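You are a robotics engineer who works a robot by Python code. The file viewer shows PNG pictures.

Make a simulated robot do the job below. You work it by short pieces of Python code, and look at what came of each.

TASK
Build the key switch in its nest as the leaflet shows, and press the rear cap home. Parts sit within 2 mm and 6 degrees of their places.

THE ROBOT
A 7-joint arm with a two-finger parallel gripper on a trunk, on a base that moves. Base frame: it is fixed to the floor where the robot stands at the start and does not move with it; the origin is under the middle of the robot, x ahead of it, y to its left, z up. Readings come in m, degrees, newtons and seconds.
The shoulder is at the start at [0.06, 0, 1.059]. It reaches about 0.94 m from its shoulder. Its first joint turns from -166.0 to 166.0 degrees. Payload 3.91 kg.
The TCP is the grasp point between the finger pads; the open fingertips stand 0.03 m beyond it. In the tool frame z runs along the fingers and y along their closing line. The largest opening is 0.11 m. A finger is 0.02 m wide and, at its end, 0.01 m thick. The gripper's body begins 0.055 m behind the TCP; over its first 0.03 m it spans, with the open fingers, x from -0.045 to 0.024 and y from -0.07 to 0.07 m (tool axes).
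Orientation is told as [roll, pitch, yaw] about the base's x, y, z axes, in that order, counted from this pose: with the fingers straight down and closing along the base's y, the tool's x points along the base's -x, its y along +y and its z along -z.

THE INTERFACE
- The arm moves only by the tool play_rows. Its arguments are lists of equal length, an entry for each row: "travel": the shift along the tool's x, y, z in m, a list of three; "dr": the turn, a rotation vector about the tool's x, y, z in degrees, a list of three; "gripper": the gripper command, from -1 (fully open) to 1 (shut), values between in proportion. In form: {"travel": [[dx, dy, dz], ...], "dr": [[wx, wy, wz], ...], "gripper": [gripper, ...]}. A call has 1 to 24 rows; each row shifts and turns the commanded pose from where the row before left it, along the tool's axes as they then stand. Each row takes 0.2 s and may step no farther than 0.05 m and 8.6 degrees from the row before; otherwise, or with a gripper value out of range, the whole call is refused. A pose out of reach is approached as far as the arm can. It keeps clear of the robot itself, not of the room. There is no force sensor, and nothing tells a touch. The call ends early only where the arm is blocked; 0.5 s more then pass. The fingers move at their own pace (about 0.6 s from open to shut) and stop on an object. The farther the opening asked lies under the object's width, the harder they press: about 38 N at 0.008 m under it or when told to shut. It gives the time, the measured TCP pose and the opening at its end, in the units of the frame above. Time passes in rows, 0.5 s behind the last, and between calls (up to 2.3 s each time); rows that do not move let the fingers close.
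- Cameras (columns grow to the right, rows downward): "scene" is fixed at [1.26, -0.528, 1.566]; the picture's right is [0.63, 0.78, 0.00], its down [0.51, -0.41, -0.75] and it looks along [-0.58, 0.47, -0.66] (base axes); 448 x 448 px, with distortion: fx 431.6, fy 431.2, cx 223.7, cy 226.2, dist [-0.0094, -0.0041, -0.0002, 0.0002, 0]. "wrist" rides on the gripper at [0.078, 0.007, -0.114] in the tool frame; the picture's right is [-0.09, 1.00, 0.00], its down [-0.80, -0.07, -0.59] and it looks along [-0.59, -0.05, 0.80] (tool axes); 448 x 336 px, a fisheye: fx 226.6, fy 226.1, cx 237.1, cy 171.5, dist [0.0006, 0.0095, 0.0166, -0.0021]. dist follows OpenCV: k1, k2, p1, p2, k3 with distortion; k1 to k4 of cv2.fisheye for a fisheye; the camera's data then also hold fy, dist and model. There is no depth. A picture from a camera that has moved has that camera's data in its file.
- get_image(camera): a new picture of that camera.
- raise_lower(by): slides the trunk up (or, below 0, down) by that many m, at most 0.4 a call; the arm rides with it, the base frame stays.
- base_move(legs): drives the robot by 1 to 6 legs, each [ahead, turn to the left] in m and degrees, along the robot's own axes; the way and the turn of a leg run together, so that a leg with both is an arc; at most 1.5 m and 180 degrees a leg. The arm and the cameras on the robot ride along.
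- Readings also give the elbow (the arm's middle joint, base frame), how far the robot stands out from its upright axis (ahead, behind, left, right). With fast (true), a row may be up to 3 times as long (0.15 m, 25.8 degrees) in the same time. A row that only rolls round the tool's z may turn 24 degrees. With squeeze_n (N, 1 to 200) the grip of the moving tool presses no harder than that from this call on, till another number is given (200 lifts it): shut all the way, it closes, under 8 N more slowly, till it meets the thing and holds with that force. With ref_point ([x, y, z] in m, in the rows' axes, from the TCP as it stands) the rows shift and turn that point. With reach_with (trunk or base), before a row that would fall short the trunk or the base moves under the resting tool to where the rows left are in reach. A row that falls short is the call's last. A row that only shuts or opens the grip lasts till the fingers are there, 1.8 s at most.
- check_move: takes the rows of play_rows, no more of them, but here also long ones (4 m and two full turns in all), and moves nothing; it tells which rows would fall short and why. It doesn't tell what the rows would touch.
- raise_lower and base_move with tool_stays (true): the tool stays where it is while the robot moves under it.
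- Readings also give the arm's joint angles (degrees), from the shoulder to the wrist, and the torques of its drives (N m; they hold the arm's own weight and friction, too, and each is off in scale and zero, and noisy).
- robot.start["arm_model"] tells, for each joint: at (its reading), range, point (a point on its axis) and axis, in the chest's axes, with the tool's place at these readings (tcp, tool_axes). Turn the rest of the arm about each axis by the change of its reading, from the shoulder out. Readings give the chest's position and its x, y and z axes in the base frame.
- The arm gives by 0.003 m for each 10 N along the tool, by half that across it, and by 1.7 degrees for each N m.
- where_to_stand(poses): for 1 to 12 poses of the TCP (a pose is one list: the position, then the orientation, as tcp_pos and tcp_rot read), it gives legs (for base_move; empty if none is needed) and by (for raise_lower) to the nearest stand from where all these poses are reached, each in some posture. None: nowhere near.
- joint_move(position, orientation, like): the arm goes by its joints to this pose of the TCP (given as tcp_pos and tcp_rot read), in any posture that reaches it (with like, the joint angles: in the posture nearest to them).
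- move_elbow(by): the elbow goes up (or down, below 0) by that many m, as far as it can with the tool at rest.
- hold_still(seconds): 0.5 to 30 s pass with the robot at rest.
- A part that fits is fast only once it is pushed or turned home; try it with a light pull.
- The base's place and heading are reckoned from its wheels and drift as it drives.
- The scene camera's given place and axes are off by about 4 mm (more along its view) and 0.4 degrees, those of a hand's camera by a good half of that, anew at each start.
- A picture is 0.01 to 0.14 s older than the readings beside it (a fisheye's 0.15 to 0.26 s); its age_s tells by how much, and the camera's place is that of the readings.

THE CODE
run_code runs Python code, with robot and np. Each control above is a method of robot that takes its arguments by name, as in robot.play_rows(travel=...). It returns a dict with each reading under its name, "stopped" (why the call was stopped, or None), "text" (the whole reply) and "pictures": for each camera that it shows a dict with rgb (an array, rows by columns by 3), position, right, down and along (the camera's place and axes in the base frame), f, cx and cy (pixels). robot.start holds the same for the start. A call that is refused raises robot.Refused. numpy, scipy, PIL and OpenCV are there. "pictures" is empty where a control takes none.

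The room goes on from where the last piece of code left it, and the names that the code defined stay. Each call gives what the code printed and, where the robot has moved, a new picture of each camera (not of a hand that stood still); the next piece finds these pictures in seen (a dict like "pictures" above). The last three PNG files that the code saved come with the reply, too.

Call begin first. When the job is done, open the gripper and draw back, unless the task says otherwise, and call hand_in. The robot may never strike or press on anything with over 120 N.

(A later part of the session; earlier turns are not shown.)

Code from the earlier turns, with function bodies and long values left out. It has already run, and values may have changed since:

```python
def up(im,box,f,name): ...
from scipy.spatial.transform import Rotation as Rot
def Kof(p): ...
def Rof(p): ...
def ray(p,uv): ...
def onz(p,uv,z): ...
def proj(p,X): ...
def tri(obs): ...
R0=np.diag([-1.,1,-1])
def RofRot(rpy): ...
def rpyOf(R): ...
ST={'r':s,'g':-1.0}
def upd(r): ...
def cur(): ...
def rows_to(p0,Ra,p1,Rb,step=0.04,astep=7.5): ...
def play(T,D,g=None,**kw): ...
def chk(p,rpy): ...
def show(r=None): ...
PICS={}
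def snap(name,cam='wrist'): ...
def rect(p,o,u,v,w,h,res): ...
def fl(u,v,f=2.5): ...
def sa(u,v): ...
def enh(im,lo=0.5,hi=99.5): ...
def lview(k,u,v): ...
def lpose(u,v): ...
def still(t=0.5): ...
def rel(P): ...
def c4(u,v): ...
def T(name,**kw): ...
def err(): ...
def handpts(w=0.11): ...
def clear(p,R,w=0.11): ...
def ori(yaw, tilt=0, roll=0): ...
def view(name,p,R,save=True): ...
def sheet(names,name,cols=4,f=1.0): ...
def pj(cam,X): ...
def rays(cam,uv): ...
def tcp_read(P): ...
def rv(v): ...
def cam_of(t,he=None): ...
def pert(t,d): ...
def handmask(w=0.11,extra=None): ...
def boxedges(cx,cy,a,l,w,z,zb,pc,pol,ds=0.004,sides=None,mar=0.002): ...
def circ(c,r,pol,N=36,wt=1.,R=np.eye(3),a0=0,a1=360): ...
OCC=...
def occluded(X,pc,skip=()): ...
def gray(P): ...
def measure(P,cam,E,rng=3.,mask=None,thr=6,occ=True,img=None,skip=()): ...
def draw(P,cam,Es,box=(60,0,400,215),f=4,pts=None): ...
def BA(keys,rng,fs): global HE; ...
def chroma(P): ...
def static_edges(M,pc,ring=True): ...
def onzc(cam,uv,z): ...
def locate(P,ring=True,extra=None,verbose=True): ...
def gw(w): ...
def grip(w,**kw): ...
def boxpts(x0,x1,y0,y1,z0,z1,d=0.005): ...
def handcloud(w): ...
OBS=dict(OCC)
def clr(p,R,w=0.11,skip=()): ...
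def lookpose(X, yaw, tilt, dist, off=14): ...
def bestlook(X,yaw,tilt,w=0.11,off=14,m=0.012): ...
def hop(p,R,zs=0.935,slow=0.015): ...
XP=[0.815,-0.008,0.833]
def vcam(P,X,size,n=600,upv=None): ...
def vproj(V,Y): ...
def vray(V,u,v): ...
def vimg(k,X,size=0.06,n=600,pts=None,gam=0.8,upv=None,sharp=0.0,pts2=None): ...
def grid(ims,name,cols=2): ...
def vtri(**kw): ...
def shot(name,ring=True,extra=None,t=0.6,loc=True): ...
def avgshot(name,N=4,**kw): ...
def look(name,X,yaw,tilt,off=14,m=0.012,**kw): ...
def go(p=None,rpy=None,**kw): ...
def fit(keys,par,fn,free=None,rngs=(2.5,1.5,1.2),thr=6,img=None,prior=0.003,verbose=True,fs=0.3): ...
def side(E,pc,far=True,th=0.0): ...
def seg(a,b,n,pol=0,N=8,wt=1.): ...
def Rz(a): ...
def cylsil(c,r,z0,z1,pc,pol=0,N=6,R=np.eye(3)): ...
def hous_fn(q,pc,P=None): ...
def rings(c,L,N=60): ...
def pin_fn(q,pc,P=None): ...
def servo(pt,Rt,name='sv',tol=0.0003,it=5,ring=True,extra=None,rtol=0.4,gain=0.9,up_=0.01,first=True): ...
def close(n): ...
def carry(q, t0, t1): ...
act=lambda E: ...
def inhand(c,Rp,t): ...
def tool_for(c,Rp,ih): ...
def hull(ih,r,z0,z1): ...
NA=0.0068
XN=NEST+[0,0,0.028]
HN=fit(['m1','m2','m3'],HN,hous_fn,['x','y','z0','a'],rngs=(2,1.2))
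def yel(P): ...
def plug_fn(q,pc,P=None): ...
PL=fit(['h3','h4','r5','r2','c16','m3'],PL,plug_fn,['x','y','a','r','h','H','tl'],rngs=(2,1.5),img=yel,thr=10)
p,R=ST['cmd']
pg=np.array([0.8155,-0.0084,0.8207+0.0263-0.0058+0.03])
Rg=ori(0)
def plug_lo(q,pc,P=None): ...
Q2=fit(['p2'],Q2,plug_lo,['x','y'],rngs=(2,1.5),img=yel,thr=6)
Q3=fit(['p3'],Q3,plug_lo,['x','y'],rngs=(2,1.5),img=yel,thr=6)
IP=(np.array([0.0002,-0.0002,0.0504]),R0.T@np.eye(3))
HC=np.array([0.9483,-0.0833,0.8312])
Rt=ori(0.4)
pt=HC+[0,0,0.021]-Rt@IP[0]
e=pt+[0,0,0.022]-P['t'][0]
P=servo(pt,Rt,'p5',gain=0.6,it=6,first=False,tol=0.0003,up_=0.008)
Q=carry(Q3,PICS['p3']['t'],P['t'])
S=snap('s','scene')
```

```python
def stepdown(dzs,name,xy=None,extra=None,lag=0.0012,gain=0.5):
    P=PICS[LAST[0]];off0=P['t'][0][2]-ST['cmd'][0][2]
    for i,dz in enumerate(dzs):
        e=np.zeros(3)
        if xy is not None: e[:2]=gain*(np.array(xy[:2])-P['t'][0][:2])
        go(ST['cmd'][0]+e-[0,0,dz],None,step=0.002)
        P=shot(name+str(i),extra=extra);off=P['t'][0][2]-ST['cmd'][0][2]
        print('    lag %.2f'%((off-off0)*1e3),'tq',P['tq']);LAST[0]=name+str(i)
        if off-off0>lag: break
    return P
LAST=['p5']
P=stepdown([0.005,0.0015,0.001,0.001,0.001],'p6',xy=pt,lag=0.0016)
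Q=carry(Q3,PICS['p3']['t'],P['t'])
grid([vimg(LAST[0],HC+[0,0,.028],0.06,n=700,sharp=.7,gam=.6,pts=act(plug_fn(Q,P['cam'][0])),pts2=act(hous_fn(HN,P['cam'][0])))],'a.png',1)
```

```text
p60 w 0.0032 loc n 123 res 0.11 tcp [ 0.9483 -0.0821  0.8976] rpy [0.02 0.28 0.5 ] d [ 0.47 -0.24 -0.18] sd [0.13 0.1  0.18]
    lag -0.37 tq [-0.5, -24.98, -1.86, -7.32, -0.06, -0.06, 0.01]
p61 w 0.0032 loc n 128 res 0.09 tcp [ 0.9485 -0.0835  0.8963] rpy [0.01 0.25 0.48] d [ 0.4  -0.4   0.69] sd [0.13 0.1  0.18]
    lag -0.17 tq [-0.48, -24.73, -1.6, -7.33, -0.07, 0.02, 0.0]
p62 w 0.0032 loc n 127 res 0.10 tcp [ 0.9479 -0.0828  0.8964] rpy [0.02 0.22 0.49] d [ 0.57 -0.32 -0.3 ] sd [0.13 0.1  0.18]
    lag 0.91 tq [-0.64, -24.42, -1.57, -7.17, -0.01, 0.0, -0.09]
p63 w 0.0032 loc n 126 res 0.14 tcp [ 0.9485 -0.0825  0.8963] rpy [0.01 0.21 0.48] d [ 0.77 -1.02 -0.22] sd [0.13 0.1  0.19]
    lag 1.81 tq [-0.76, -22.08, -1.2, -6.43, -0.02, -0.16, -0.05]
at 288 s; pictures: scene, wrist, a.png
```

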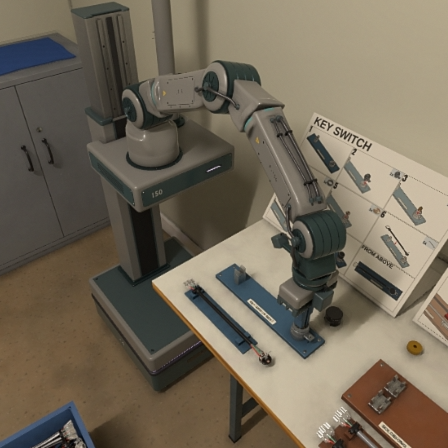

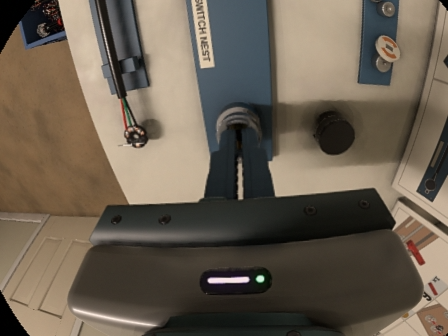

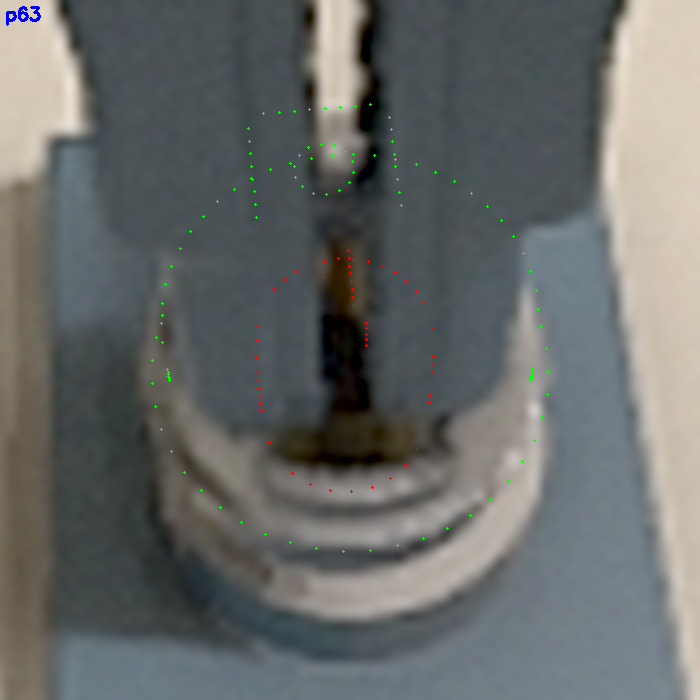

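```python
go(ST['cmd'][0]+[0,-0.0002,0.0025],None,step=0.002)
pt2=np.array([pt[0],pt[1],0.8969])
P=servo(pt2,Rt,'p7',gain=0.6,it=8,first=False,tol=0.00028,up_=0.004)
```

```text
p7 w 0.0032 loc n 123 res 0.13 tcp [ 0.9486 -0.0824  0.8968] rpy [0.02 0.28 0.51] d [ 0.08 -0.67  0.36] sd [0.13 0.1  0.19]
   e [-0.1  -0.67  0.11] [-0.02 -0.28 -0.11]
p7 w 0.0032 loc n 123 res 0.10 tcp [ 0.9484 -0.0833  0.8972] rpy [-0.01  0.28  0.46] d [-0.59 -0.15 -0.04] sd [0.13 0.1  0.19]
   e [ 0.07  0.24 -0.31] [ 0.01 -0.28 -0.06]
at 291 s; pictures: scene, wrist
```

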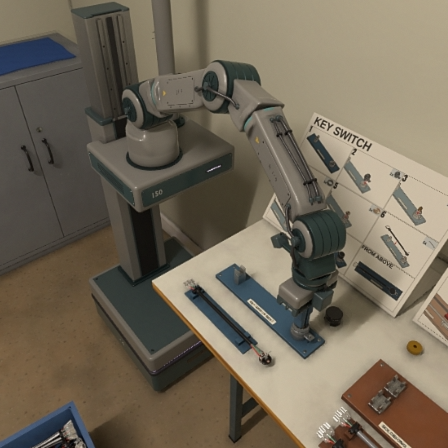

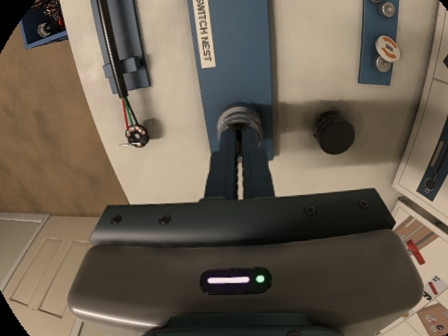

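```python
grip(0.009)
P=avgshot('p8')
grip(0.03)
go(ST['cmd'][0]+[0,0,0.035],None,step=0.008)
grip(0.11)
look('q1',XN,60,0,off=2);look('q2',XN,90,15);look('q3',XN,0,12)
PN=dict(PL,x=HC[0],y=HC[1],z0=HC[2]+0.002,a=NA)
grid([vimg(k,HC+[0,0,0.026],0.04,n=600,sharp=.7,gam=.6) for k in('q1','q2','q3')]+[vimg(k,HC+[0,0,0.026],0.04,n=600,sharp=.7,gam=.6,pts=act(plug_fn(PN,PICS[k]['cam'][0]))) for k in('q1','q2','q3')],'a.png',3)
```

```text
width 0.0082
p8 w 0.0082 loc n 121 res 0.13 tcp [ 0.9483 -0.0835  0.8971] rpy [ 0.42 -0.13  0.53] d [-0.59 -0.44  0.23] sd [0.14 0.1  0.2 ]
width 0.0305
width 0.1099
q1 w 0.1099 loc n 93 res 0.08 tcp [ 0.9894 -0.0189  0.8862] rpy [ 0.14  0.2  59.76] d [-0.02  0.18 -0.54] sd [0.15 0.11 0.2 ]
q2 w 0.1099 loc n 164 res 0.19 tcp [ 0.9516 -0.0295  0.8681] rpy [ -0.07 -14.99  90.16] d [-0.61  0.34 -0.17] sd [0.09 0.08 0.14]
q3 w 0.1099 loc n 62 res 0.15 tcp [ 0.999  -0.0888  0.867 ] rpy [  0.17 -12.12   0.  ] d [ 0.05 -0.07  0.38] sd [0.12 0.1  0.24]
at 311 s; pictures: scene, wrist, a.png
```

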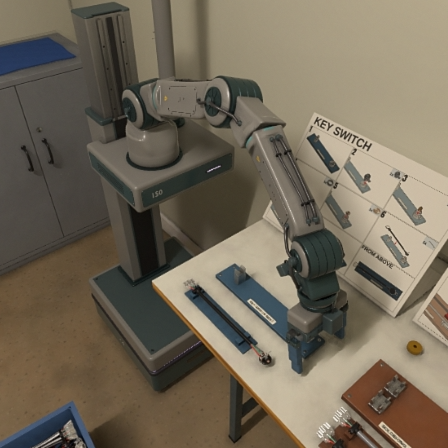

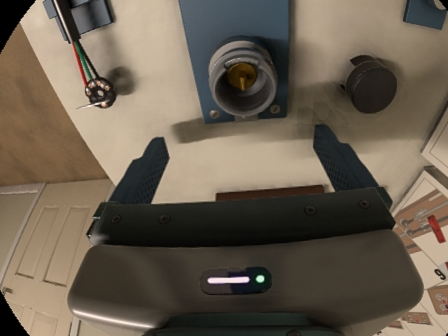

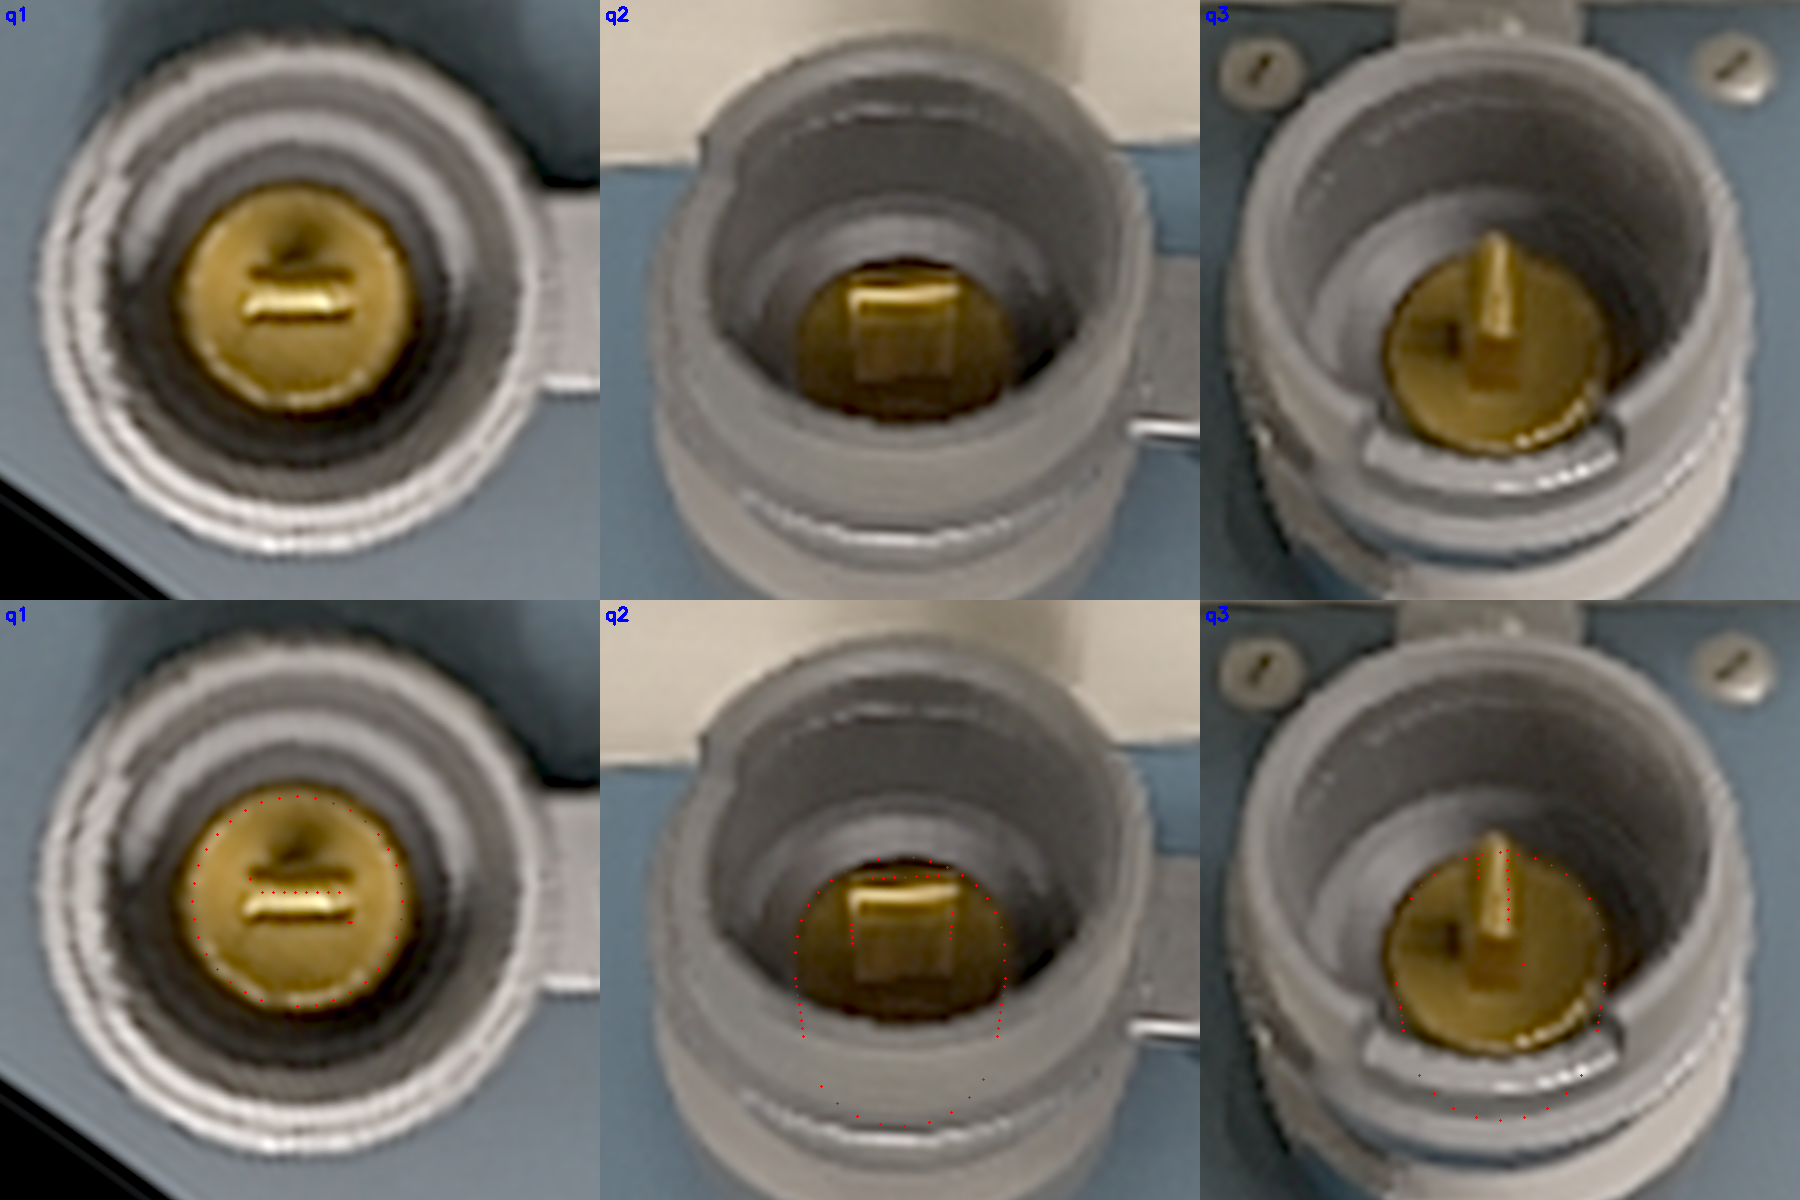

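```python
def plug_top(q,pc,P=None):
    c=np.array([q['x'],q['y'],q['z0']]);return side(circ(c+[0,0,q['h']],q['r'],1,48),pc,True,0.15)
PN=fit(['q1','q2','q3'],PN,plug_top,['x','y','z0','r'],rngs=(2,1.5),img=yel,thr=6)
def can(q,pc,P=None,pol=-1):
    c=np.array([q['x'],q['y'],q['z0']]);Z=np.array([0,0,1.])
    return np.vstack([cylsil(c,q['r'],0.0005,q['h']-.0005,pc,pol,5),side(circ(c+Z*.0003,q['r']-.0002,pol,30),pc,False,-0.1),side(circ(c+Z*(q['h']-.0003),q['r']-.0002,pol,30),pc,True,0)])
SPR=fit(['r1','r2','r3','h4','a2','r5','r4','a4'],dict(x=0.836,y=0.0372,z0=0.8235,r=0.0065,h=0.005),can,['x','y','r','h'],rngs=(2,1.5,1.2))
PG1=fit(['r1','r2','r3','h4','a2','r5','r4','a4'],dict(x=0.8472,y=0.046,z0=0.8235,r=0.006,h=0.010),can,['x','y','r','h'],rngs=(2,1.5,1.2))
PG2=fit(['r1','r2','r3','a1','c1','m3','k1'],dict(x=0.8955,y=0.046,z0=0.8235,r=0.008,h=0.010),can,['x','y','r','h'],rngs=(2,1.5,1.2))
grid([vimg(k,[0.84,0.042,0.828],0.04,sharp=.7,pts=act(can(SPR,PICS[k]['cam'][0])),pts2=np.vstack([act(can(PG1,PICS[k]['cam'][0])),circ([SPR['x'],SPR['y'],.8235+SPR['h']-.0005],.005,0,24)])) for k in('r1','r2','r3','r5','h4','a2')],'b.png',3)
grid([vimg(k,[0.884,0.048,0.832],0.05,sharp=.7,pts2=act(can(PG2,PICS[k]['cam'][0]))) for k in('r1','r2','r3','r4','r5','a2')],'a.png',3)
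```

```text
x=948.37(0.06) y=-83.15(0.04) z0=832.07(0.21) r=7.84(0.04) | n [48, 10, 28] res [0.1, 0.39, 0.13]
x=836.33(0.03) y=36.93(0.03) r=6.23(0.02) h=6.07(0.06) | n [25, 38, 36, 36, 26, 21, 25, 38] res [0.23, 0.31, 0.28, 0.52, 0.21, 0.41, 0.5, 0.21]
x=847.30(0.03) y=45.88(0.03) r=6.10(0.03) h=11.00(0.07) | n [13, 15, 24, 8, 26, 23, 27, 5] res [0.15, 0.25, 0.38, 0.54, 0.18, 0.33, 0.21, 0.29]
x=894.31(0.05) y=46.09(0.08) r=7.90(0.05) h=11.20(0.12) | n [7, 8, 14, 18, 14, 14, 6] res [0.18, 0.33, 0.13, 0.15, 0.31, 0.46, 0.14]
at 311 s; pictures: b.png, a.png
```

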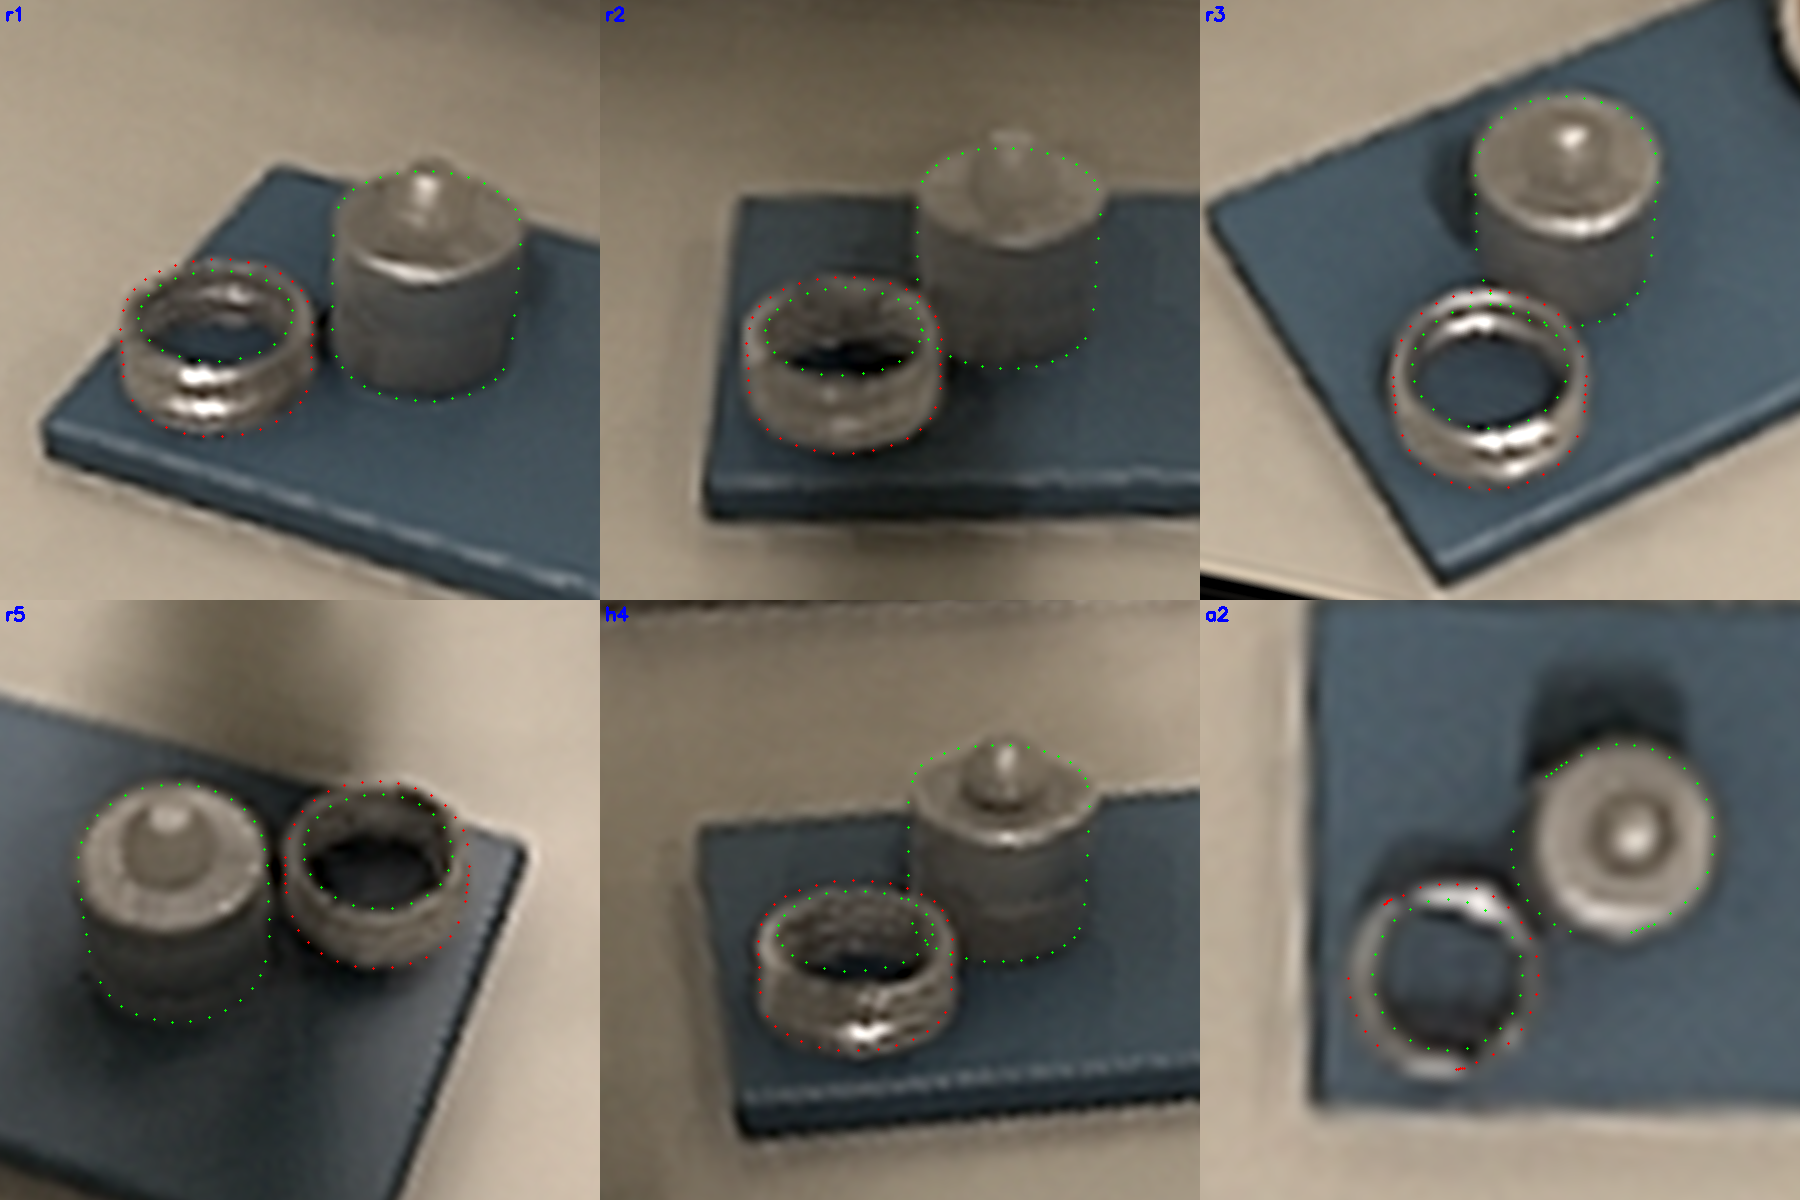

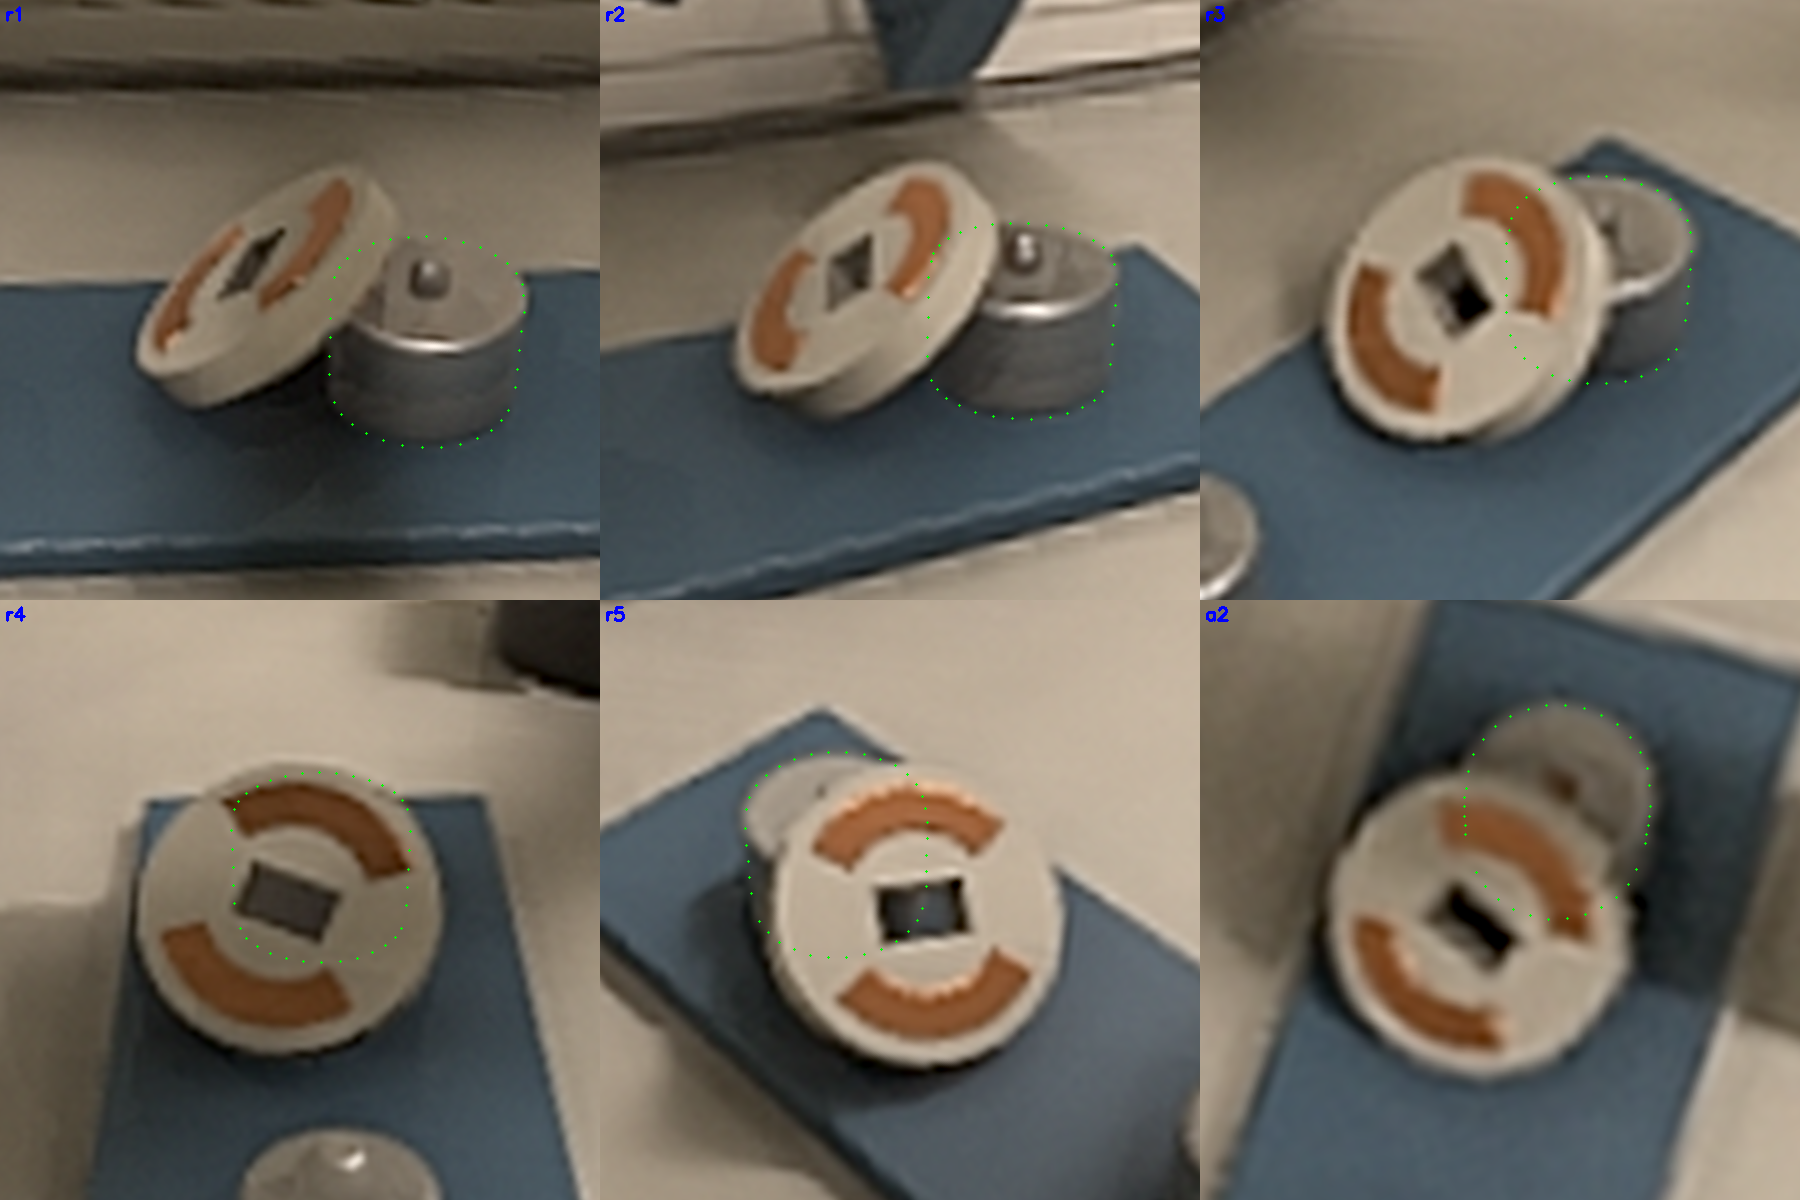

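```python
OBS['peg1']=OCC['peg1']=(0.8473,0.0459,0.0062,0.823,0.838);OBS['peg2']=OCC['peg2']=(0.8945,0.046,0.008,0.823,0.838)
p,R=ST['cmd'];go([p[0],p[1],0.93],R,step=0.025);Rg=ori(39);go([0.85,0.0,0.93],Rg);grip(0.024);still(0.5)
r=upd(robot.move_elbow(by=0.04));show()
pg=np.array([SPR['x'],SPR['y'],0.8238+0.002+0.03])
print(clr(pg,Rg,0.024,skip=('spring','table')))
hop(pg+[0,0,0.03],Rg);go(pg+[0,0,0.016],Rg,step=0.004)
P=servo(pg+[0,0,0.016],Rg,'s1',gain=0.6,it=4,first=False,tol=0.0006)
go(ST['cmd'][0]-[0,0,0.0155],Rg,step=0.003)
P=servo(pg,Rg,'s2',gain=0.6,it=7,first=False,tol=0.0003,up_=0.006)
P['mask']=np.zeros((336,448),np.uint8)
Q=fit(['s2'],SPR,can,['x','y'],rngs=(2,1.5))
grid([vimg('s2',[SPR['x'],SPR['y'],0.828],0.05,n=700,sharp=.7,gam=.6,pts=act(can(SPR,P['cam'][0])))],'a.png',1)
```

```text
width 0.0259
t 321.2 pos [0.8523, 0.0011, 0.9294] rot [-0.3, 0.2, 39.1] w 0.0243 q [-10.1, 41.2, -14.8, 88.3, 11.9, 52.0, -47.7] tq [-0.34, -20.27, -0.84, -6.56, -0.05, 0.03, -0.06]
[('table', 0.0048), ('peg1', 0.0064), ('rotor', 0.0174)]
s1 w 0.0243 loc n 115 res 0.15 tcp [0.8356 0.0378 0.8729] rpy [-0.24  0.25 39.16] d [-0.44 -1.09  0.16] sd [0.2  0.14 0.2 ]
   e [ 0.75 -0.89 -1.09] [ 0.34 -0.04 -0.16]
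s1 w 0.0243 loc n 115 res 0.15 tcp [0.8366 0.0369 0.8728] rpy [-0.24  0.21 39.19] d [0.59 0.03 0.3 ] sd [0.22 0.14 0.21]
   e [-0.25  0.05 -1.03] [ 0.32 -0.02 -0.19]
s2 w 0.0243 loc n 111 res 0.16 tcp [0.8365 0.0376 0.8566] rpy [-0.27  0.24 39.11] d [-0.15 -0.48  0.76] sd [0.18 0.13 0.19]
   e [-0.22 -0.66 -0.82] [ 0.36 -0.01 -0.11]
s2 w 0.0243 loc n 114 res 0.18 tcp [0.8358 0.0367 0.8568] rpy [-0.09 -0.26 39.13] d [ 0.17 -0.24 -0.28] sd [0.19 0.13 0.19]
   e [ 0.55  0.18 -0.97] [-0.09  0.26 -0.13]
s2 w 0.0243 loc n 113 res 0.16 tcp [0.8361 0.037  0.8565] rpy [-0.09 -0.27 39.14] d [0.25 0.32 0.02] sd [0.19 0.13 0.19]
   e [ 0.21 -0.09 -0.67] [-0.1   0.27 -0.14]
s2 w 0.0243 loc n 115 res 0.17 tcp [0.8363 0.0369 0.8552] rpy [-0.1  -0.28 39.08] d [-0.76  0.38 -0.14] sd [0.18 0.13 0.19]
   e [0.04 0.04 0.59] [-0.1   0.28 -0.08]
x=836.48(0.11) y=36.92(0.11) | n [29] res [0.27]
at 335 s; pictures: scene, wrist, a.png
```

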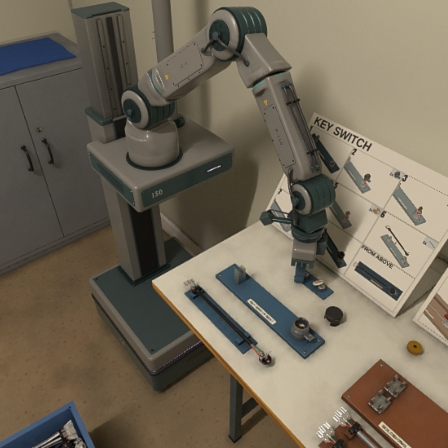

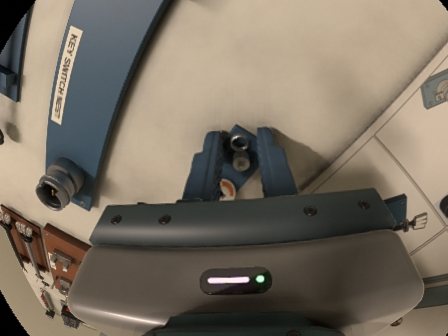

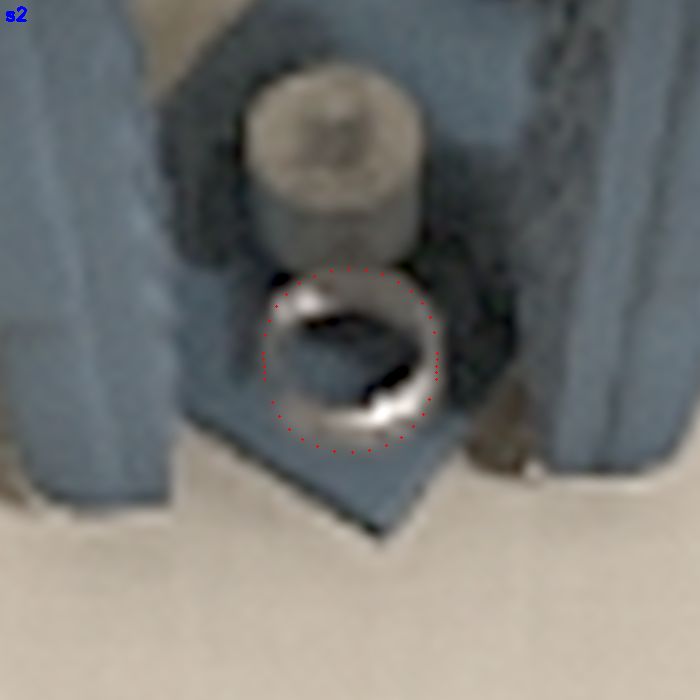

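```python
close(6);still(0.8);print(ST['r']['width'])
P=avgshot('s3')
go(ST['cmd'][0]+[0,0,0.02],None,step=0.003)
P=avgshot('s4')
go(ST['cmd'][0]+[0.0,-0.04,0.03],None,step=0.01)
P=avgshot('s5')
SP3=dict(SPR,a=0.);ims=[]
for k in('s3','s4','s5'):
    q=carry(SP3,PICS['s3']['t'],PICS[k]['t']);PICS[k]['mask']=np.zeros((336,448),np.uint8)
    ims.append(vimg(k,[q['x'],q['y'],q['z0']+.003],0.03,n=600,sharp=.7,gam=.6,pts=act(can(q,PICS[k]['cam'][0])),pts2=rings([q['x'],q['y'],q['z0']],[(.005,.0005),(.005,.0055)],24)))
grid(ims,'a.png',3)
```

```text
closed 0.0119
0.0119
s3 w 0.0119 loc n 105 res 0.18 tcp [0.8361 0.0374 0.8547] rpy [-0.16  0.27 38.8 ] d [-0.14 -0.18  0.13] sd [0.2  0.18 0.27]
s4 w 0.0119 loc n 115 res 0.13 tcp [0.8371 0.0376 0.8759] rpy [-0.19  0.31 38.84] d [-0.4  -0.52  0.16] sd [0.21 0.17 0.28]
s5 w 0.0119 loc n 126 res 0.07 tcp [ 0.8373 -0.0023  0.9055] rpy [-0.19  0.29 38.78] d [-0.35  0.35  0.47] sd [0.19 0.13 0.22]
at 343 s; pictures: scene, wrist, a.png
```

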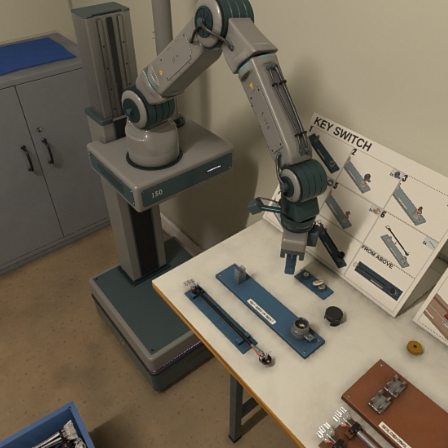

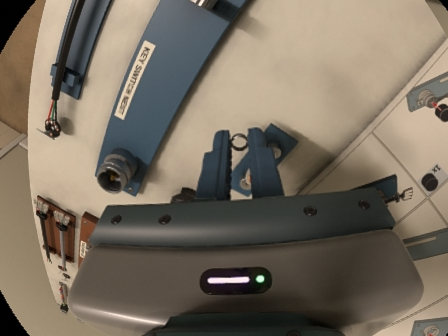

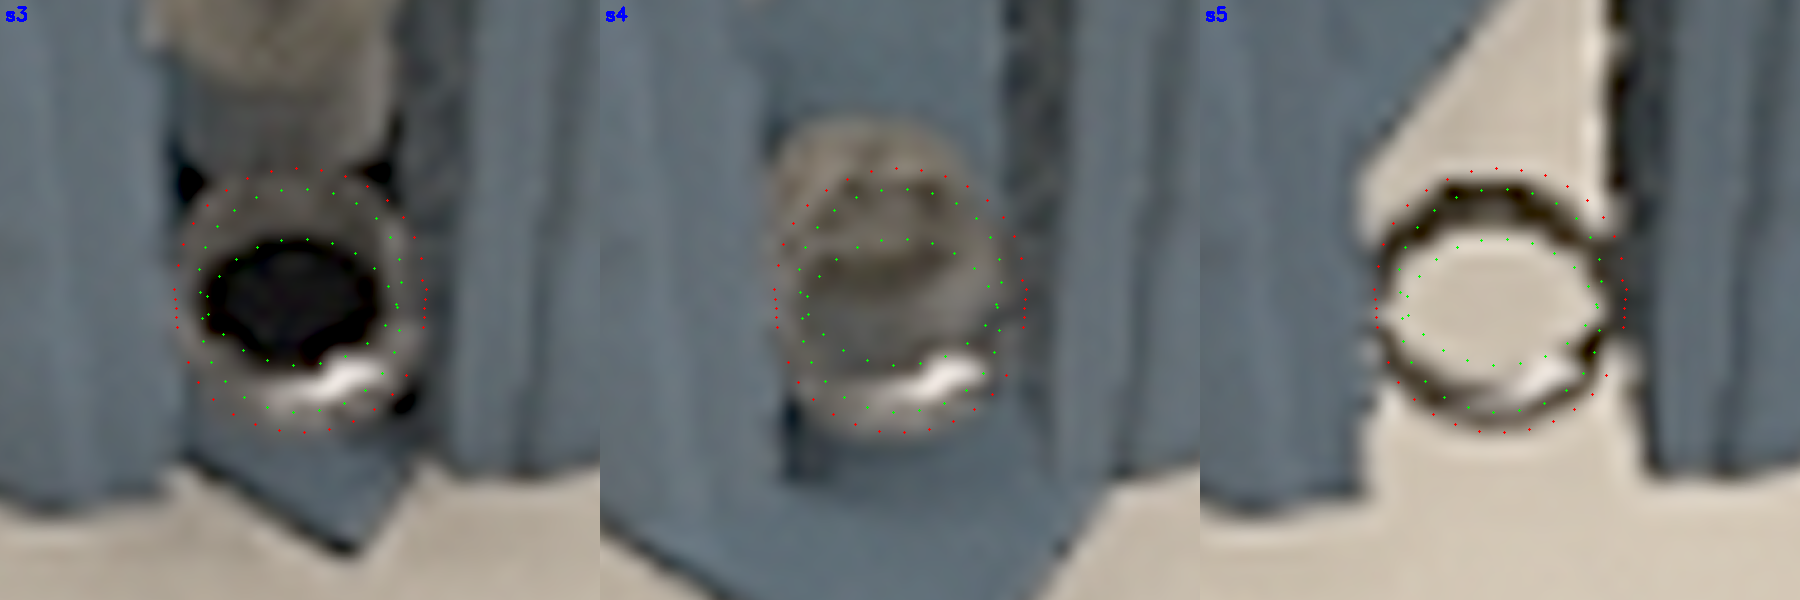

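```python
OBS.pop('spring');OCC.pop('spring')
q=carry(SP3,PICS['s3']['t'],PICS['s5']['t'])
def hole(q,pc,P=None):
    c=np.array([q['x'],q['y'],q['z0']]);Z=np.array([0,0,1.])
    return np.vstack([side(circ(c+Z*.0005,q['ri'],-1,30),pc,True,-0.1),side(circ(c+Z*(q['h']-.001),q['ri'],-1,30),pc,False,-0.1),side(circ(c+Z*.0005,q['r'],1,30),pc,False,-0.2),side(circ(c+Z*(q['h']-.001),q['r'],1,30),pc,True,-0.2)])
q=fit(['s5'],dict(q,ri=0.005),hole,['x','y','ri','r'],rngs=(1.5,1.2))
IS=inhand([q['x'],q['y'],q['z0']+0.0027],np.eye(3),PICS['s5']['t']);print(IS[0])
TG=np.array([0.94835,-0.08320])
Rt=ori(0.4);pt=np.r_[TG,0]-Rt@IS[0];pt[2]=0.8970;print(pt)
go([0.86,-0.03,0.92],Rt,step=0.015)
go([pt[0],pt[1],0.92],Rt,step=0.015)
go(pt+[0,0,0.006],Rt,step=0.004)
P=servo(pt+[0,0,0.006],Rt,'s6',gain=0.7,it=2,first=False,tol=0.0004,up_=0.005)
go(ST['cmd'][0]-[0,0,0.0055],None,step=0.002)
P=servo(pt,Rt,'s7',gain=0.6,it=10,first=False,tol=0.00022,up_=0.004)
q7=carry(q,PICS['s5']['t'],P['t']);print(q7)
P=avgshot('s8')
grid([vimg('s8',HC+[0,0,.033],0.045,n=700,sharp=.7,gam=.6,pts=act(hole(q7,P['cam'][0])),pts2=act(plug_fn(dict(PN,z0=0.833),P['cam'][0])))],'a.png',1)
```

```text
x=837.21(0.05) y=-2.56(0.06) ri=5.50(0.05) r=6.04(0.06) | n [44] res [0.08]
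[ 0.0001 -0.      0.0285]
[ 0.9485 -0.0832  0.897 ]
s6 w 0.0119 loc n 123 res 0.11 tcp [ 0.949  -0.0824  0.9046] rpy [-0.1   0.01  0.57] d [ 0.52  0.12 -0.4 ] sd [0.13 0.11 0.19]
   e [-0.52 -0.75 -1.58] [ 0.1  -0.01 -0.17]
s6 w 0.0119 loc n 123 res 0.08 tcp [ 0.9486 -0.0831  0.9031] rpy [-0.05 -0.03  0.57] d [ 0.28 -0.23 -0.04] sd [0.13 0.11 0.18]
   e [-0.14 -0.05 -0.06] [ 0.05  0.03 -0.17]
s7 w 0.0119 loc n 120 res 0.10 tcp [ 0.9487 -0.0835  0.8977] rpy [-0.05 -0.    0.58] d [ 0.37 -0.67  0.79] sd [0.13 0.1  0.18]
   e [-0.23  0.32 -0.7 ] [ 0.05  0.   -0.18]
s7 w 0.0119 loc n 121 res 0.10 tcp [ 0.9483 -0.0841  0.8978] rpy [-0.07 -0.02  0.57] d [ 0.05 -0.2  -0.52] sd [0.13 0.1  0.19]
   e [ 0.16  0.89 -0.82] [ 0.07  0.02 -0.17]
s7 w 0.0119 loc n 125 res 0.11 tcp [ 0.948  -0.0828  0.8968] rpy [-0.09  0.02  0.04] d [-0.75  0.64  0.24] sd [0.13 0.1  0.18]
   e [ 0.47 -0.32  0.19] [ 0.09 -0.02  0.36]
s7 w 0.0119 loc n 118 res 0.11 tcp [ 0.9482 -0.0826  0.8979] rpy [-0.1  -0.02  0.04] d [ 0.43  0.43 -0.08] sd [0.13 0.11 0.19]
   e [ 0.25 -0.55 -0.91] [0.1  0.02 0.36]
s7 w 0.0119 loc n 119 res 0.12 tcp [ 0.9492 -0.0831  0.8969] rpy [-0.07 -0.04  0.58] d [-0.36  0.75  0.  ] sd [0.13 0.1  0.19]
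   e [-0.71 -0.05  0.13] [ 0.07  0.04 -0.18]
s7 w 0.0119 loc n 121 res 0.10 tcp [ 0.9488 -0.0829  0.8968] rpy [-0.06 -0.05  0.58] d [-0.27  1.41  0.39] sd [0.13 0.1  0.18]
   e [-0.35 -0.31  0.18] [ 0.06  0.05 -0.18]
s7 w 0.0119 loc n 125 res 0.13 tcp [ 0.9482 -0.0838  0.8978] rpy [-0.07 -0.08  0.58] d [-0.13 -0.19  0.54] sd [0.13 0.1  0.19]
   e [ 0.24  0.59 -0.81] [ 0.07  0.08 -0.18]
s7 w 0.0119 loc n 123 res 0.10 tcp [ 0.9482 -0.0828  0.8969] rpy [-0.08 -0.03  0.6 ] d [0.44 0.24 0.11] sd [0.13 0.1  0.18]
   e [ 0.25 -0.37  0.06] [ 0.08  0.03 -0.2 ]
s7 w 0.0119 loc n 125 res 0.11 tcp [ 0.9484 -0.0827  0.8972] rpy [-0.07 -0.09  0.09] d [ 0.45 -0.6   0.27] sd [0.13 0.1  0.18]
   e [ 0.07 -0.43 -0.2 ] [0.07 0.1  0.31]
s7 w 0.0119 loc n 123 res 0.11 tcp [ 0.948  -0.0836  0.8964] rpy [-0.07 -0.04  0.08] d [-0.1  -0.26  0.18] sd [0.13 0.1  0.19]
   e [0.43 0.43 0.56] [0.07 0.04 0.32]
{'x': np.float64(0.9479535281215884), 'y': np.float64(-0.08366089475082471), 'z0': np.float64(0.8651925271919646), 'r': np.float64(0.006039165153812081), 'h': np.float64(0.0060679273337592154), 'a': np.float64(-0.6757465484709286), 'ri': np.float64(0.005498139748253595)}
s8 w 0.0119 loc n 122 res 0.11 tcp [ 0.948  -0.0836  0.8965] rpy [-0.07 -0.04  0.08] d [-0.1  -0.24  0.27] sd [0.13 0.1  0.19]
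at 370 s; pictures: scene, wrist, a.png
```

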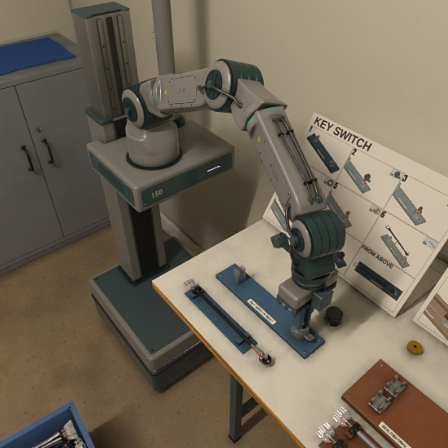

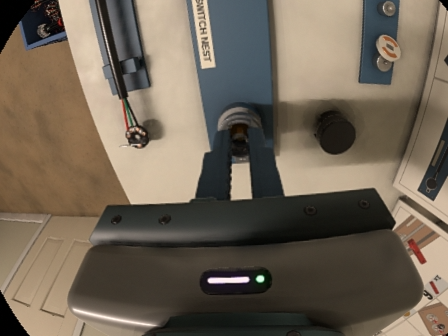

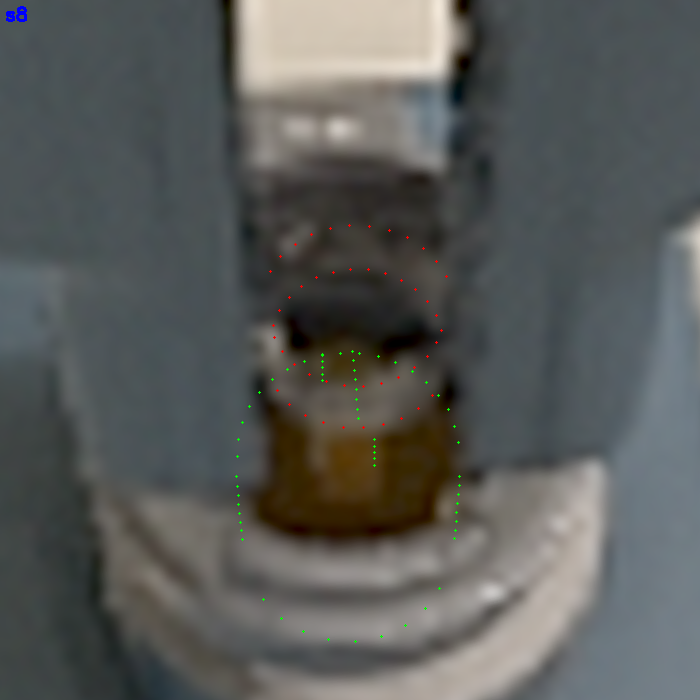

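```python
def servo2(pt,Rt,name,tol=(0.00022,0.0003,0.0006),it=14,extra=None,up_=0.003,gain=0.35,rgain=0.2,ring=True):
    P=shot(name,ring,extra)
    for i in range(it):
        p,R=P['t'];e=np.array(pt)-p;er=Rot.from_matrix(Rt@R.T).as_rotvec()
        if (np.abs(e)<np.array(tol)).all(): print('OK after',i,(e*1e3).round(2),np.degrees(er).round(2));LAST[0]=name;return True
        pc,Rc=ST['cmd'];pc=pc+np.where(np.abs(e)>0.0009,0.7,gain)*e;Rc=rv(er*rgain)@Rc
        go(pc+[0,0,up_],Rc,step=0.01);go(pc,Rc,step=0.003)
        still(0.5);P=snap(name);P['cmd']=ST['cmd'];P['w']=ST['r']['width'];P['tq']=ST['r']['joint torques'];locate(P,ring,extra,verbose=False)
    print('not converged',((np.array(pt)-P['t'][0])*1e3).round(2));LAST[0]=name;return False
if servo2(pt,Rt,'s9'):
    grip(0.018)
    P=avgshot('s10')
    grip(0.03)
    go(ST['cmd'][0]+[0,0,0.035],None,step=0.008)
    grip(0.11)
    look('q4',XN,60,0,off=2);look('q5',XN,90,15);look('q6',XN,0,12)
    SN=dict(SPR,x=TG[0],y=TG[1],z0=0.8497)
    grid([vimg(k,HC+[0,0,0.026],0.04,n=600,sharp=.7,gam=.6) for k in('q4','q5','q6')]+[vimg(k,HC+[0,0,0.026],0.04,n=600,sharp=.7,gam=.6,pts=act(can(SN,PICS[k]['cam'][0]))) for k in('q4','q5','q6')],'a.png',3)
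```

```text
s9 w 0.0119 loc n 121 res 0.11 tcp [ 0.948  -0.0836  0.8965] rpy [-0.07 -0.03  0.08] d [-0.09 -0.24  0.26] sd [0.13 0.1  0.19]
OK after 7 [ 0.2   0.04 -0.29] [-0.08 -0.14  0.08]
width 0.0175
s10 w 0.0175 loc n 123 res 0.10 tcp [ 0.9484 -0.0832  0.8971] rpy [0.08 0.15 0.32] d [ 0.36 -0.2   0.46] sd [0.13 0.1  0.18]
width 0.0297
width 0.1098
q4 w 0.1098 loc n 96 res 0.08 tcp [ 0.9898 -0.0199  0.886 ] rpy [-0.12 -0.05 59.81] d [-0.18  0.06  0.44] sd [0.13 0.11 0.17]
q5 w 0.1098 loc n 166 res 0.19 tcp [ 0.9533 -0.0294  0.8694] rpy [ -0.16 -14.97  90.21] d [-0.58  0.89  0.06] sd [0.09 0.08 0.15]
q6 w 0.1098 loc n 65 res 0.11 tcp [ 0.9999 -0.0873  0.8677] rpy [ -0.3  -12.31   0.12] d [ 0.34 -0.12 -0.13] sd [0.12 0.1  0.23]
at 404 s; pictures: scene, wrist, a.png
```

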